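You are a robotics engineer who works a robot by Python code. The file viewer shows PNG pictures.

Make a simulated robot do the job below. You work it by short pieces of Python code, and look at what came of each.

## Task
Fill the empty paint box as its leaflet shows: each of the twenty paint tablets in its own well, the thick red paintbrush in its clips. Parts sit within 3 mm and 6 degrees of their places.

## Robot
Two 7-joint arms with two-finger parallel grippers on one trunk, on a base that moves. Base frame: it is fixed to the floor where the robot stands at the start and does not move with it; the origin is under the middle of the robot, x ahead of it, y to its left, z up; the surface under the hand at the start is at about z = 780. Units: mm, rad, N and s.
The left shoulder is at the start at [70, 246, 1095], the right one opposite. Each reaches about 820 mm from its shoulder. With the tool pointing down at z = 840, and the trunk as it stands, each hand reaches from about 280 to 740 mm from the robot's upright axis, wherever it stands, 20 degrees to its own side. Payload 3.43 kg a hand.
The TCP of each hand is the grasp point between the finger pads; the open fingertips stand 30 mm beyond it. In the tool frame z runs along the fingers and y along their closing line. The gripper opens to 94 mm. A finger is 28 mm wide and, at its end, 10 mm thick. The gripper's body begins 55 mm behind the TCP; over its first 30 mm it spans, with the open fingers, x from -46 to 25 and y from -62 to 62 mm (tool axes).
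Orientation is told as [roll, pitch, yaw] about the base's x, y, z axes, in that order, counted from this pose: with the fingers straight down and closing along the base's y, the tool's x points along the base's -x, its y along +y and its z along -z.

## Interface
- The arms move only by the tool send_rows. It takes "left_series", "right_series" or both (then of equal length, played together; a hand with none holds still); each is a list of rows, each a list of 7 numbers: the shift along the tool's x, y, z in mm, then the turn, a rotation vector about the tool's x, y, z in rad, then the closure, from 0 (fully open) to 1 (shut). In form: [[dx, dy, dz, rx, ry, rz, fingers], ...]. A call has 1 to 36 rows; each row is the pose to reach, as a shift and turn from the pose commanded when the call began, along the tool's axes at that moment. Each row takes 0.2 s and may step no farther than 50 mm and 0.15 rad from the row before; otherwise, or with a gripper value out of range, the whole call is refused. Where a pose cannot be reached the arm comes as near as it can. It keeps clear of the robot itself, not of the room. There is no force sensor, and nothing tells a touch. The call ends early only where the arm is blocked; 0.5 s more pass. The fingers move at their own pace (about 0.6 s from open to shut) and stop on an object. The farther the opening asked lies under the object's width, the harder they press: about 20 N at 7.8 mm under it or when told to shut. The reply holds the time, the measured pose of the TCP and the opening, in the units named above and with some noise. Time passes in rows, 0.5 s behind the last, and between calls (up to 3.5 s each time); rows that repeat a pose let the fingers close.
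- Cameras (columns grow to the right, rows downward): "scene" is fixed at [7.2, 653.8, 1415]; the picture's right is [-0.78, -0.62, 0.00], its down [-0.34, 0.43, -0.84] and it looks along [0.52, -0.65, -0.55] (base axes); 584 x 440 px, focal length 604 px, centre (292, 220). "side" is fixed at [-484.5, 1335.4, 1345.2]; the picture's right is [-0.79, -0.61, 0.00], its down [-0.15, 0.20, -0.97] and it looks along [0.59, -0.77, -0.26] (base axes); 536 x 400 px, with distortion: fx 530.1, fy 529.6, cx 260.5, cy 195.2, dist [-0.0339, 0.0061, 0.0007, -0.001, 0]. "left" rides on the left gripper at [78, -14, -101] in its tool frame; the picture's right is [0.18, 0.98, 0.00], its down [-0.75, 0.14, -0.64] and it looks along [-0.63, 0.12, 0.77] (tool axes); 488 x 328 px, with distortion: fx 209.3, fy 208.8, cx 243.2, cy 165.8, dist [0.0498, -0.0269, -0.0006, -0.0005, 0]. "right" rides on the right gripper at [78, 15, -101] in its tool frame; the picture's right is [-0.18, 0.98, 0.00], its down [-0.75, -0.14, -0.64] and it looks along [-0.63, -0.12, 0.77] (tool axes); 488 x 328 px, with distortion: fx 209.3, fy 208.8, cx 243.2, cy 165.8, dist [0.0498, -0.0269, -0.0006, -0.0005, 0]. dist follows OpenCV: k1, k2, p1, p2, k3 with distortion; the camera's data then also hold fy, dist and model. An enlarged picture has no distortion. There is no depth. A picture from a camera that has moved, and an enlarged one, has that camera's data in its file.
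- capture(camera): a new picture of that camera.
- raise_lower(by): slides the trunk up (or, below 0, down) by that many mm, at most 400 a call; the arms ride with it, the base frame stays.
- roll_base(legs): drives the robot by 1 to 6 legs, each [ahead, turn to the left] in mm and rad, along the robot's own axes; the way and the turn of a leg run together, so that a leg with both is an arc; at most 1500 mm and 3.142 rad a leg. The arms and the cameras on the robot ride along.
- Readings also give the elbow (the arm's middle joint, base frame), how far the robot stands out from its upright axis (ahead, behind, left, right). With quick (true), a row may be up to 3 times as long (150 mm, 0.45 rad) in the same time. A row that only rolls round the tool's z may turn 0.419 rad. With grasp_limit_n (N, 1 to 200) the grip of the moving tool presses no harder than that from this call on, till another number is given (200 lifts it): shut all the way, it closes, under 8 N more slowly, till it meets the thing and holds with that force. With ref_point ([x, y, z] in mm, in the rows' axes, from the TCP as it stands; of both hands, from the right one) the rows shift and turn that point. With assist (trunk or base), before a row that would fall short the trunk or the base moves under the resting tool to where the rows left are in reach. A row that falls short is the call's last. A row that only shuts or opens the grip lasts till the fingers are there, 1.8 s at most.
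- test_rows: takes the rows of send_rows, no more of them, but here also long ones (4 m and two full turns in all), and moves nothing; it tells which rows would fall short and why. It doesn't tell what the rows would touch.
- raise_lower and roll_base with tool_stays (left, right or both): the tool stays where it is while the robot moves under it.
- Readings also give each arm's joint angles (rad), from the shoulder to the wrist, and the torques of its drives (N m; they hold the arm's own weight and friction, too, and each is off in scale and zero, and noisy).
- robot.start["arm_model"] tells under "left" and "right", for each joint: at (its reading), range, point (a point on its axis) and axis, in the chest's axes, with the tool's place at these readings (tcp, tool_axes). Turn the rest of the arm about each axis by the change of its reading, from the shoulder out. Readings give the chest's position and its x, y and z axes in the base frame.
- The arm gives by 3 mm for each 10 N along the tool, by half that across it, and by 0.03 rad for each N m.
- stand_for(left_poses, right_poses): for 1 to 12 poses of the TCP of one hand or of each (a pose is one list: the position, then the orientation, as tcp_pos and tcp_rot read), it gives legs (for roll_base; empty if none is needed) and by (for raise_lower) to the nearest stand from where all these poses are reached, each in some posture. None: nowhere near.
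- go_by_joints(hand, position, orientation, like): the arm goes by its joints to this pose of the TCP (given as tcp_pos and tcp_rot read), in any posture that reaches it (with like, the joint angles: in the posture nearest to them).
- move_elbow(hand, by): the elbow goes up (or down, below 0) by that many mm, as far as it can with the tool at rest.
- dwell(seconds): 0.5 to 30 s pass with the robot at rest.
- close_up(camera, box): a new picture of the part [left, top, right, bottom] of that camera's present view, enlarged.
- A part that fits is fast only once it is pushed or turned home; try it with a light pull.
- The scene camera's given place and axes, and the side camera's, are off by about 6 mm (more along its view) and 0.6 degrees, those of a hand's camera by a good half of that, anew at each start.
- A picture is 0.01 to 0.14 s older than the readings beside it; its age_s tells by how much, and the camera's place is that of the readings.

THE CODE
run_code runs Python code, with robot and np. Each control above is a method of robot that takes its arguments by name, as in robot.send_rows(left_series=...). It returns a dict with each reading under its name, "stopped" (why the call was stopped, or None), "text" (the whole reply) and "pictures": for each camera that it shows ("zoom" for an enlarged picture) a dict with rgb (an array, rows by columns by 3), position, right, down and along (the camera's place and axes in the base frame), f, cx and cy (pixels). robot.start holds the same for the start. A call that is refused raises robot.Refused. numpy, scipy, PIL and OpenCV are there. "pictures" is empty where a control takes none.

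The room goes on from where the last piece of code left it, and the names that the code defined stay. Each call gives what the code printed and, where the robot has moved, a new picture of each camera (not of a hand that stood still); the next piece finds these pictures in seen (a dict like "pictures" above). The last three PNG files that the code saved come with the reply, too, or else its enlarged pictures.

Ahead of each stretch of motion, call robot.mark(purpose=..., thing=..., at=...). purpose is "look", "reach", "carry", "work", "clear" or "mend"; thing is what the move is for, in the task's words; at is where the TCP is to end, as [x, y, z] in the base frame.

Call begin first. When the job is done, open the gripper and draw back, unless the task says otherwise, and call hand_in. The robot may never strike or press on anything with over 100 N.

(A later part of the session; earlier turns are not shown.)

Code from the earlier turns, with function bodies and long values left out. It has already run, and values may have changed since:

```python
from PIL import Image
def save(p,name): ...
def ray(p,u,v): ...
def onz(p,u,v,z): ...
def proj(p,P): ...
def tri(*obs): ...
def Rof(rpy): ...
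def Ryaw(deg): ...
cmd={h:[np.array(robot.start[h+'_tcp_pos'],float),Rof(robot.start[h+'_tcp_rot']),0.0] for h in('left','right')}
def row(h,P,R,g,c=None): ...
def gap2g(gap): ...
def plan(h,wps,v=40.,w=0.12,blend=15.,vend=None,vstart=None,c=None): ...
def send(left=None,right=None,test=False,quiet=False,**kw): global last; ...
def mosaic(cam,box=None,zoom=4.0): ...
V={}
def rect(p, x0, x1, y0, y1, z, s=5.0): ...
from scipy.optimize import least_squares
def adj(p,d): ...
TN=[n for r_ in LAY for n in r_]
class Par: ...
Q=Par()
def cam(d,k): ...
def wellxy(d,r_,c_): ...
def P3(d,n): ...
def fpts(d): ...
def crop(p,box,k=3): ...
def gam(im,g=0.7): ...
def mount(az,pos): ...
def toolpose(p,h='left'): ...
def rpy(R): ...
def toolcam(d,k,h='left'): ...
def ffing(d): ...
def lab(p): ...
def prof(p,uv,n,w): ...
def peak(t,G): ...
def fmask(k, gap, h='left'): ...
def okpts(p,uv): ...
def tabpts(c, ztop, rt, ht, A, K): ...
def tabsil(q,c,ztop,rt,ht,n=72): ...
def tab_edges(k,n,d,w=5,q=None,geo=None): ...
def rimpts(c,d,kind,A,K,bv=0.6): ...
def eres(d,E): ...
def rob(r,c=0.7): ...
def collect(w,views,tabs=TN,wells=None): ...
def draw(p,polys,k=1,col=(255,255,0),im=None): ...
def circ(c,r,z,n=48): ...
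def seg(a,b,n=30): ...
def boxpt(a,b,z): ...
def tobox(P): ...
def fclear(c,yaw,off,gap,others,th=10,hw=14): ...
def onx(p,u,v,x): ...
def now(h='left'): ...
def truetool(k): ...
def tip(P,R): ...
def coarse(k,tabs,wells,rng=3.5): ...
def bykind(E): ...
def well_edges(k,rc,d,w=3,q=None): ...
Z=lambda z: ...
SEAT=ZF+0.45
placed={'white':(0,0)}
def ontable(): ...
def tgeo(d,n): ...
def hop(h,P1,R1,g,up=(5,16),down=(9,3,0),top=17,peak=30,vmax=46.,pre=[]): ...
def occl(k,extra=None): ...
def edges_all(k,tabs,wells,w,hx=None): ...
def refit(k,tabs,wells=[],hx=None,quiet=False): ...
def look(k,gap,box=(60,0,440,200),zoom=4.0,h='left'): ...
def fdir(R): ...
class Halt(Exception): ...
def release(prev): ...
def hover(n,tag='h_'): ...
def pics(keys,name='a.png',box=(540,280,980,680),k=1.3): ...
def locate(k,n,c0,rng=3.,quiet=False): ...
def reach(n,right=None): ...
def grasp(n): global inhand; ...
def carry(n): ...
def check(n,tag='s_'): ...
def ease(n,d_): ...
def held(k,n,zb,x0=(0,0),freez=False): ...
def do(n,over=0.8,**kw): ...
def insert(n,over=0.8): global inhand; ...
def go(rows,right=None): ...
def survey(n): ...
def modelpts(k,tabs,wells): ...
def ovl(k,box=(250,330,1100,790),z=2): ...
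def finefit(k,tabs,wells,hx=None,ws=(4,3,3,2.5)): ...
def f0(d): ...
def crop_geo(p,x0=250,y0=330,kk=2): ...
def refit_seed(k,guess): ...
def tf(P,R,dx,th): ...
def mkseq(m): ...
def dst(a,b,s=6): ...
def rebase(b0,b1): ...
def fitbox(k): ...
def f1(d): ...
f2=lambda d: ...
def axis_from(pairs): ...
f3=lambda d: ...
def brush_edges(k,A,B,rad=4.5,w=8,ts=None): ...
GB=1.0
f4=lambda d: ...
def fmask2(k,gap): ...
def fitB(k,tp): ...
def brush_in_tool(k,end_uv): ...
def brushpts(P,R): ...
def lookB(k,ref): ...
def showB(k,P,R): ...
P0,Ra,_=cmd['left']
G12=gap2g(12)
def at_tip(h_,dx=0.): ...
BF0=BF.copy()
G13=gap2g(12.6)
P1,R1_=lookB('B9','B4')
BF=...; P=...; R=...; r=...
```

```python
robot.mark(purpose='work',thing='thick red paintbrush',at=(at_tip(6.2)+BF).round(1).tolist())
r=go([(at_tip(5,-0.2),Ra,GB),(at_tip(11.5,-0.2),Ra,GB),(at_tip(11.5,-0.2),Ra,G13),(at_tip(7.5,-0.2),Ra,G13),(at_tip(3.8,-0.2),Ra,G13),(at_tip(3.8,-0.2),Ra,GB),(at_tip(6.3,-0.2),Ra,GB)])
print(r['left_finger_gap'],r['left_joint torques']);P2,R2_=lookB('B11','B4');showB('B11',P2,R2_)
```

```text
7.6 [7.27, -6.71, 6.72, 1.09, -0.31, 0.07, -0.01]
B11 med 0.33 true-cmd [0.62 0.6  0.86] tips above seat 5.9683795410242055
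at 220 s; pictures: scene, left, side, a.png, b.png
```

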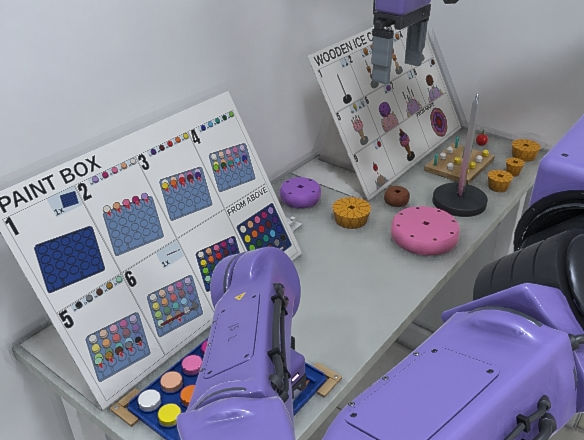

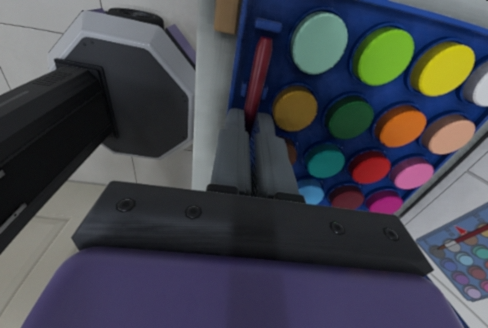

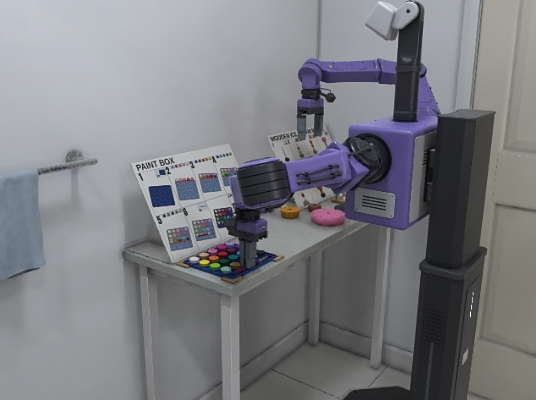

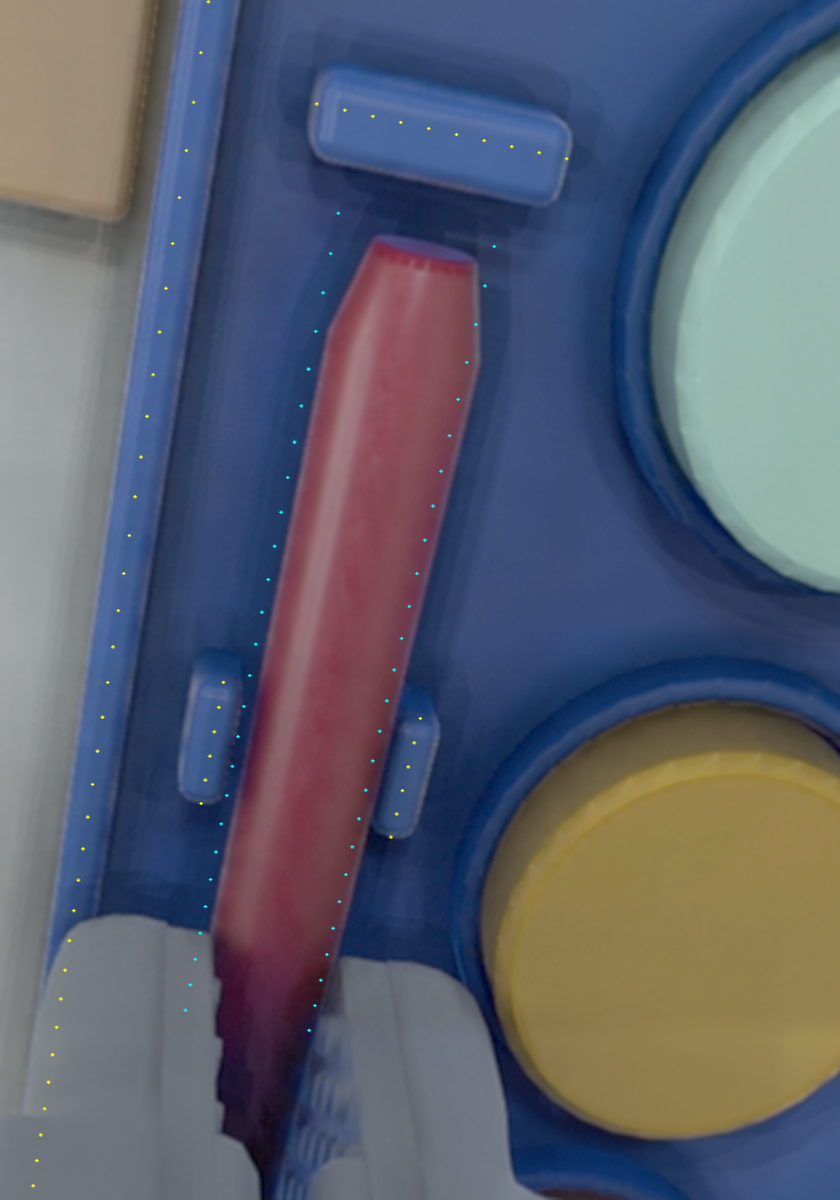

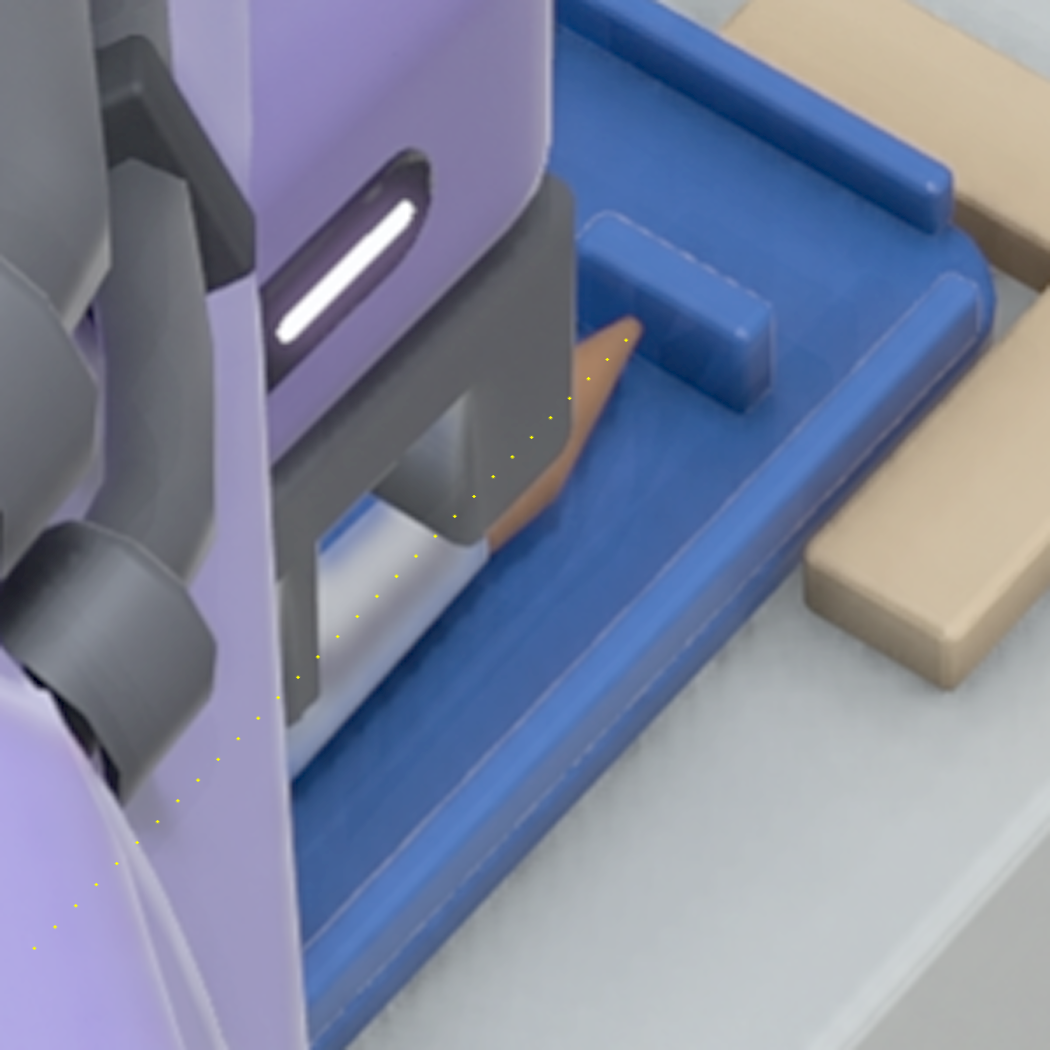

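```python
robot.mark(purpose='carry',thing='thick red paintbrush',at=(at_tip(4.2)+BF).round(1).tolist())
sh=np.array([-0.25,0.7,0]);lo=at_tip(3.6,-0.2)+sh
r=go([(lo,Ra,GB)])
robot.mark(purpose='clear',thing='thick red paintbrush',at=[400,305,950])
rows=[(lo,Ra,G12),(lo+Z(6),Ra,G12),(lo+Z(18),Ra,G12)]
for s_,g_ in((0.17,G12),(0.45,0.0),(0.75,0.0),(0.94,0.0),(1,0.0)):
    rows.append((lo+Z(18)+(np.array([400,305,950.])-lo-Z(18))*s_,Ra,g_))
r=go(rows);print(r['left_finger_gap'],r['left_tcp_pos'])
look('Z',r['left_finger_gap'],box=(60,0,440,210),zoom=5.0);save(V['Z'],'a.png')
z=robot.close_up(camera='side',box=[170,170,400,300])['pictures']['zoom'];save(crop(z,[0,0,536,400],2),'b.png')
```

```text
94.3 [399.8, 305.8, 950.8]
at 223 s; pictures: scene, left, side, a.png, b.png
```

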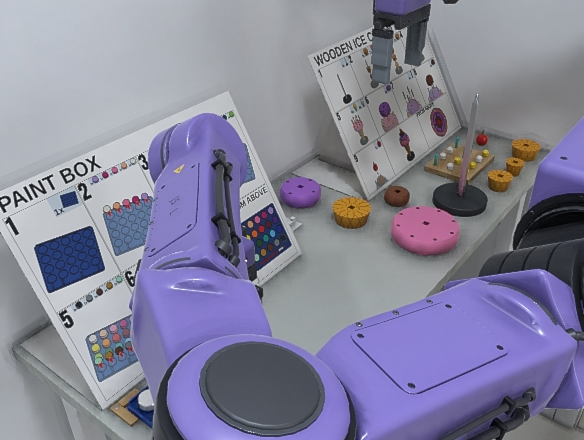

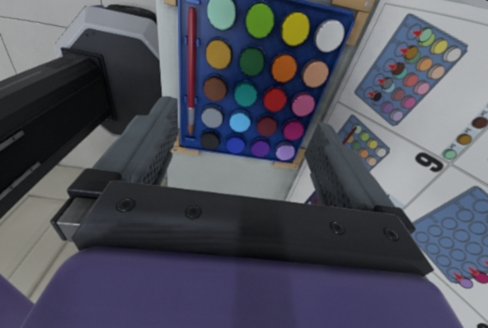

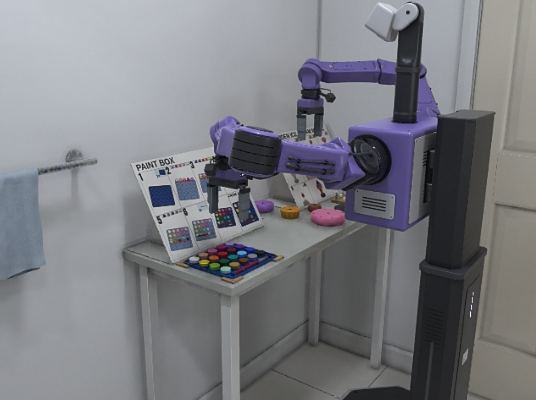

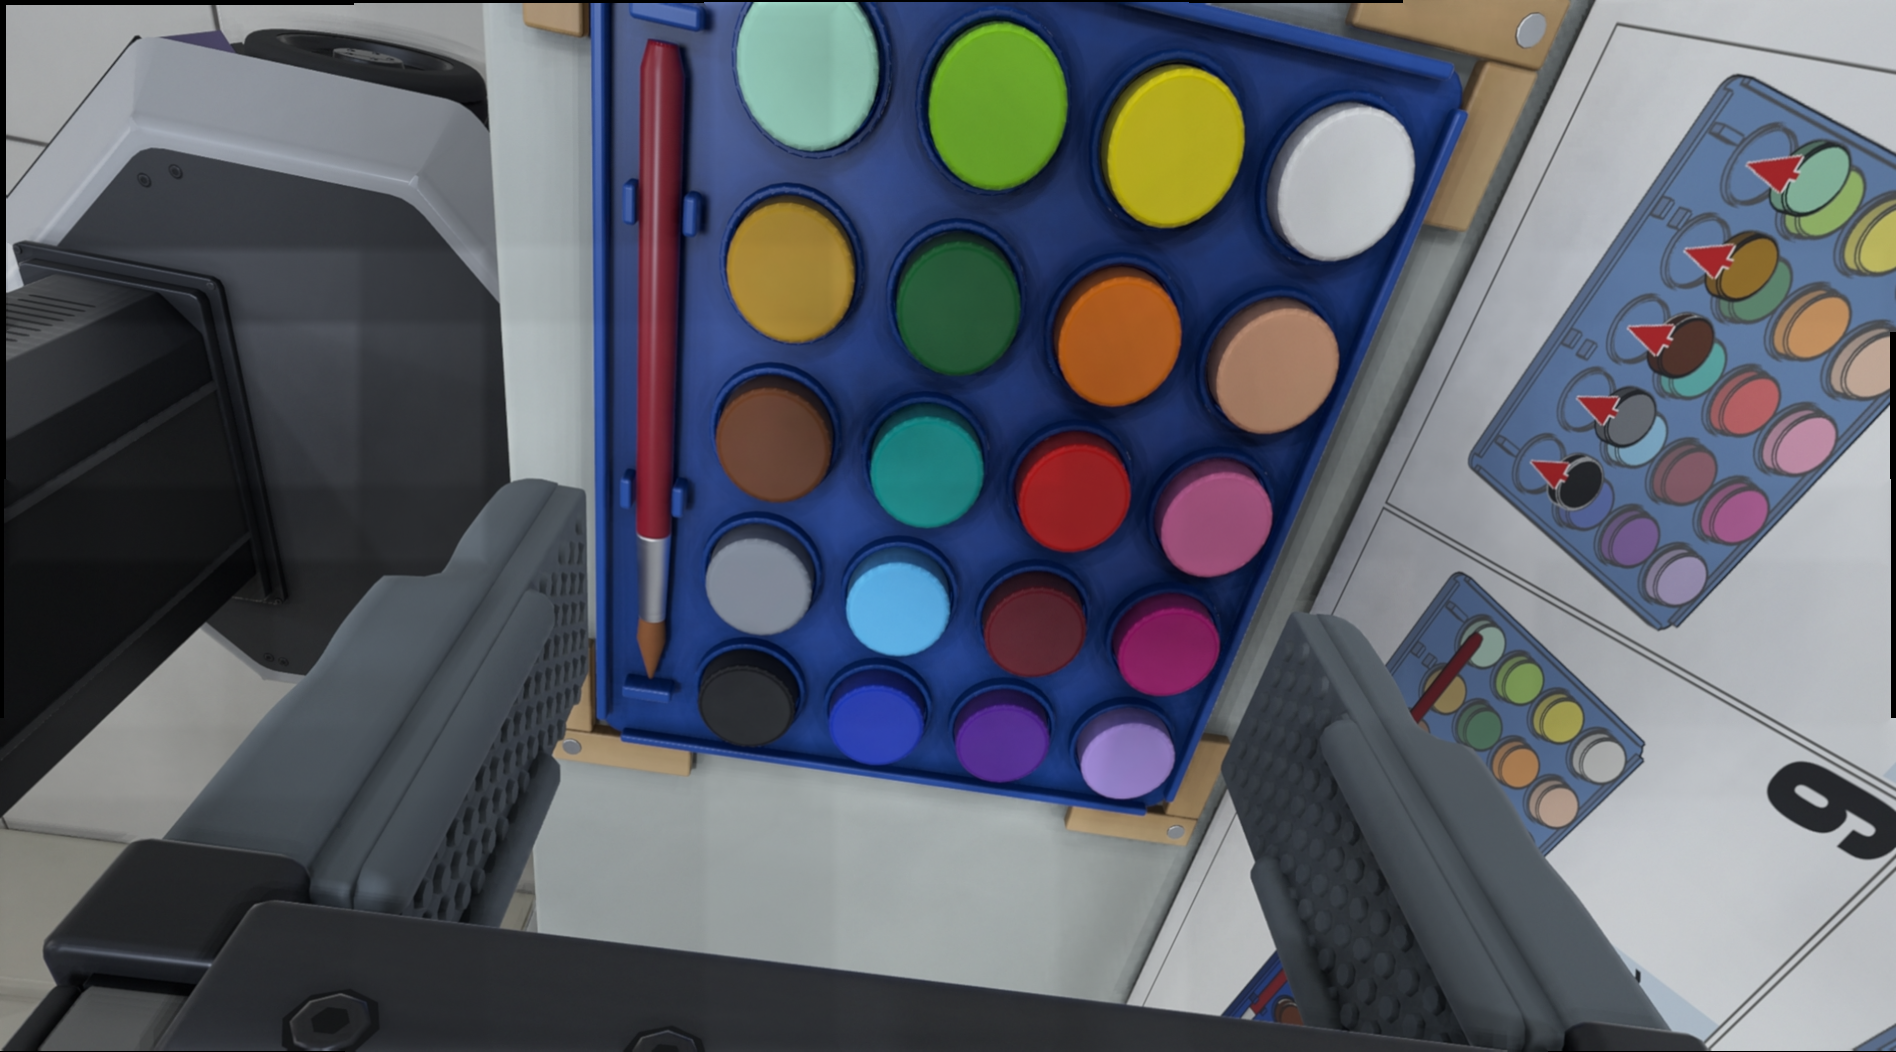

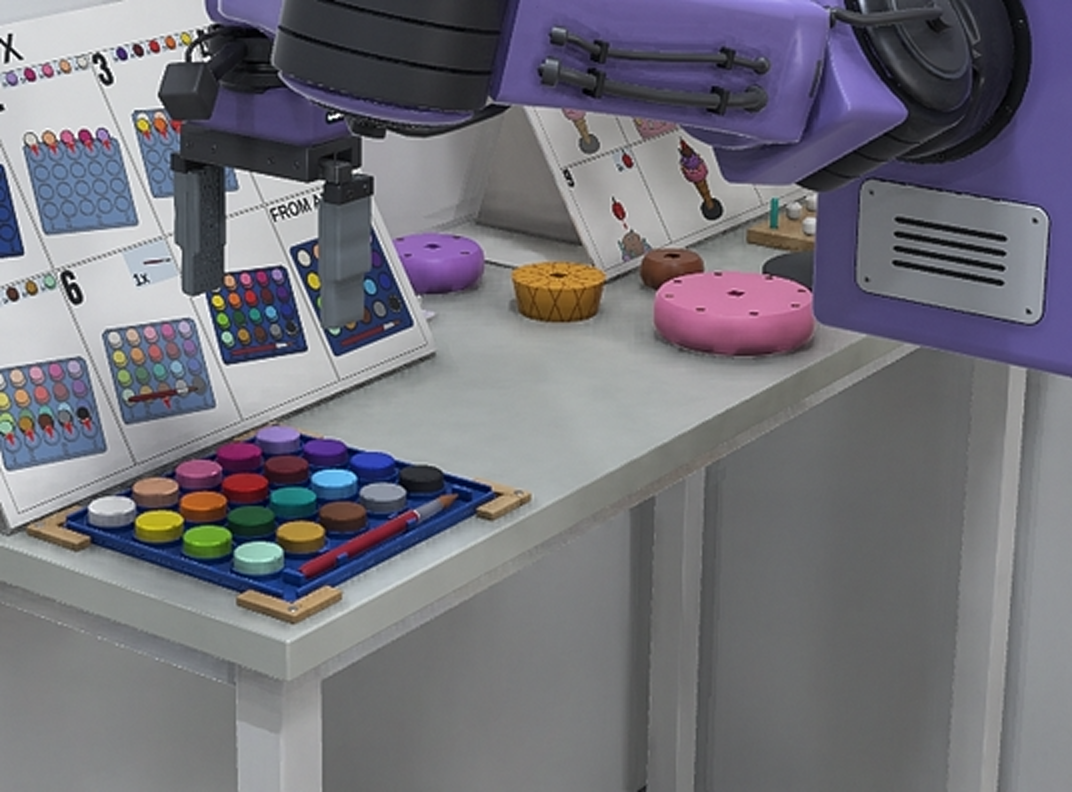

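```python
import io,contextlib
tp={'lime':(998,106),'yellow':(1175,147),'white':(1345,184),'ochre':(791,273),'dkgreen':(958,310),'orange':(1119,342),'peach':(1277,371),'brown':(774,447),'teal':(927,474),'red':(1074,500),'pink':(1217,525),'grey':(758,587),'ltblue':(897,612),'black':(747,706),'lavender':(1127,761),'magenta':(1168,653)}
with contextlib.redirect_stdout(io.StringIO()): fitB('Z',tp)
print('fit',V['Z']['med']);q=cam(Q.v,'Z');rt,ht=Q.v['rt'][0],Q.v['ht'][0]
def sil_fit(k,n,c):
    q=cam(Q.v,k);c=np.array(c)
    for w in(7,4,3):
        e=tab_edges(k,'white',Q.v,w,q=q,geo=(c,SEAT+ht,rt,ht));o_=e['K']>0.03
        o=least_squares(lambda y:rob(((proj(q,tabpts(y,SEAT+ht,rt,ht,e['A'][o_],e['K'][o_]))-e['x'][o_])*e['nn'][o_]).sum(1),1.2),c);c=o.x
    return c
for n in TN:
    W=wellxy(Q.v,*placed[n]);a=sil_fit('Z',n,W)-W
    try: b=sil_fit('sceneT',n,W)-W
    except Exception: b=None
    print(n,placed[n],'hand',a,'scene (before brush)',b)
for nm,u in(('end',(658,41)),('ferrule',(654,535)),('tip',(650,678))): print(nm,tobox(onz(q,*u,SEAT+4.55))[:2])
print('screw check',[ (proj(q,np.r_[Q.v[k],Q.v['zs']])[0]).round(0) for k in('sFL','sFR','sNR')])
```

```text
fit 0.281556047478844
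white (0, 0) hand [-0.22  0.12] scene (before brush) [0.46 0.05]
peach (0, 1) hand [ 0.41 -0.03] scene (before brush) [0.45 0.19]
pink (0, 2) hand [-0.06 -0.31] scene (before brush) [-0.17  0.03]
magenta (0, 3) hand [0.1  0.14] scene (before brush) [0.39 0.03]
lavender (0, 4) hand [0.4  0.06] scene (before brush) [0.45 0.01]
yellow (1, 0) hand [ 0.28 -0.25] scene (before brush) [0.39 0.19]
orange (1, 1) hand [ 0.12 -0.42] scene (before brush) [0.01 0.11]
red (1, 2) hand [0.06 0.1 ] scene (before brush) [0.29 0.33]
maroon (1, 3) hand [-0.2  -0.24] scene (before brush) [0.19 0.12]
purple (1, 4) hand [-0.45 -0.05] scene (before brush) [ 0.39 -0.05]
lime (2, 0) hand [ 0.45 -0.02] scene (before brush) [0.26 0.17]
dkgreen (2, 1) hand [ 0.24 -0.2 ] scene (before brush) [0.23 0.28]
teal (2, 2) hand [ 0.32 -0.08] scene (before brush) [0.42 0.06]
ltblue (2, 3) hand [-0.42 -0.21] scene (before brush) [ 0.27 -0.17]
dkblue (2, 4) hand [-0.33 -0.15] scene (before brush) [ 0.32 -0.12]
mint (3, 0) hand [-0.34  0.05] scene (before brush) [-0.1  -0.19]
ochre (3, 1) hand [0.34 0.35] scene (before brush) [-0.01 -0.46]
brown (3, 2) hand [0.34 0.04] scene (before brush) [ 0.18 -0.12]
grey (3, 3) hand [ 0.06 -0.23] scene (before brush) [ 0.36 -0.24]
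black (3, 4) hand [-0.04 -0.11] scene (before brush) [-0.04 -0.46]
end [-87.43  74.47]
ferrule [-85.44 -30.94]
tip [-85.41 -75.19]
screw check [array([1531.,   31.]), array([1175.,  832.]), array([571., 747.])]
at 223 s; pictures: none, as the robot has not moved
```

Request:
hand_in()

```text
Handed in.
```

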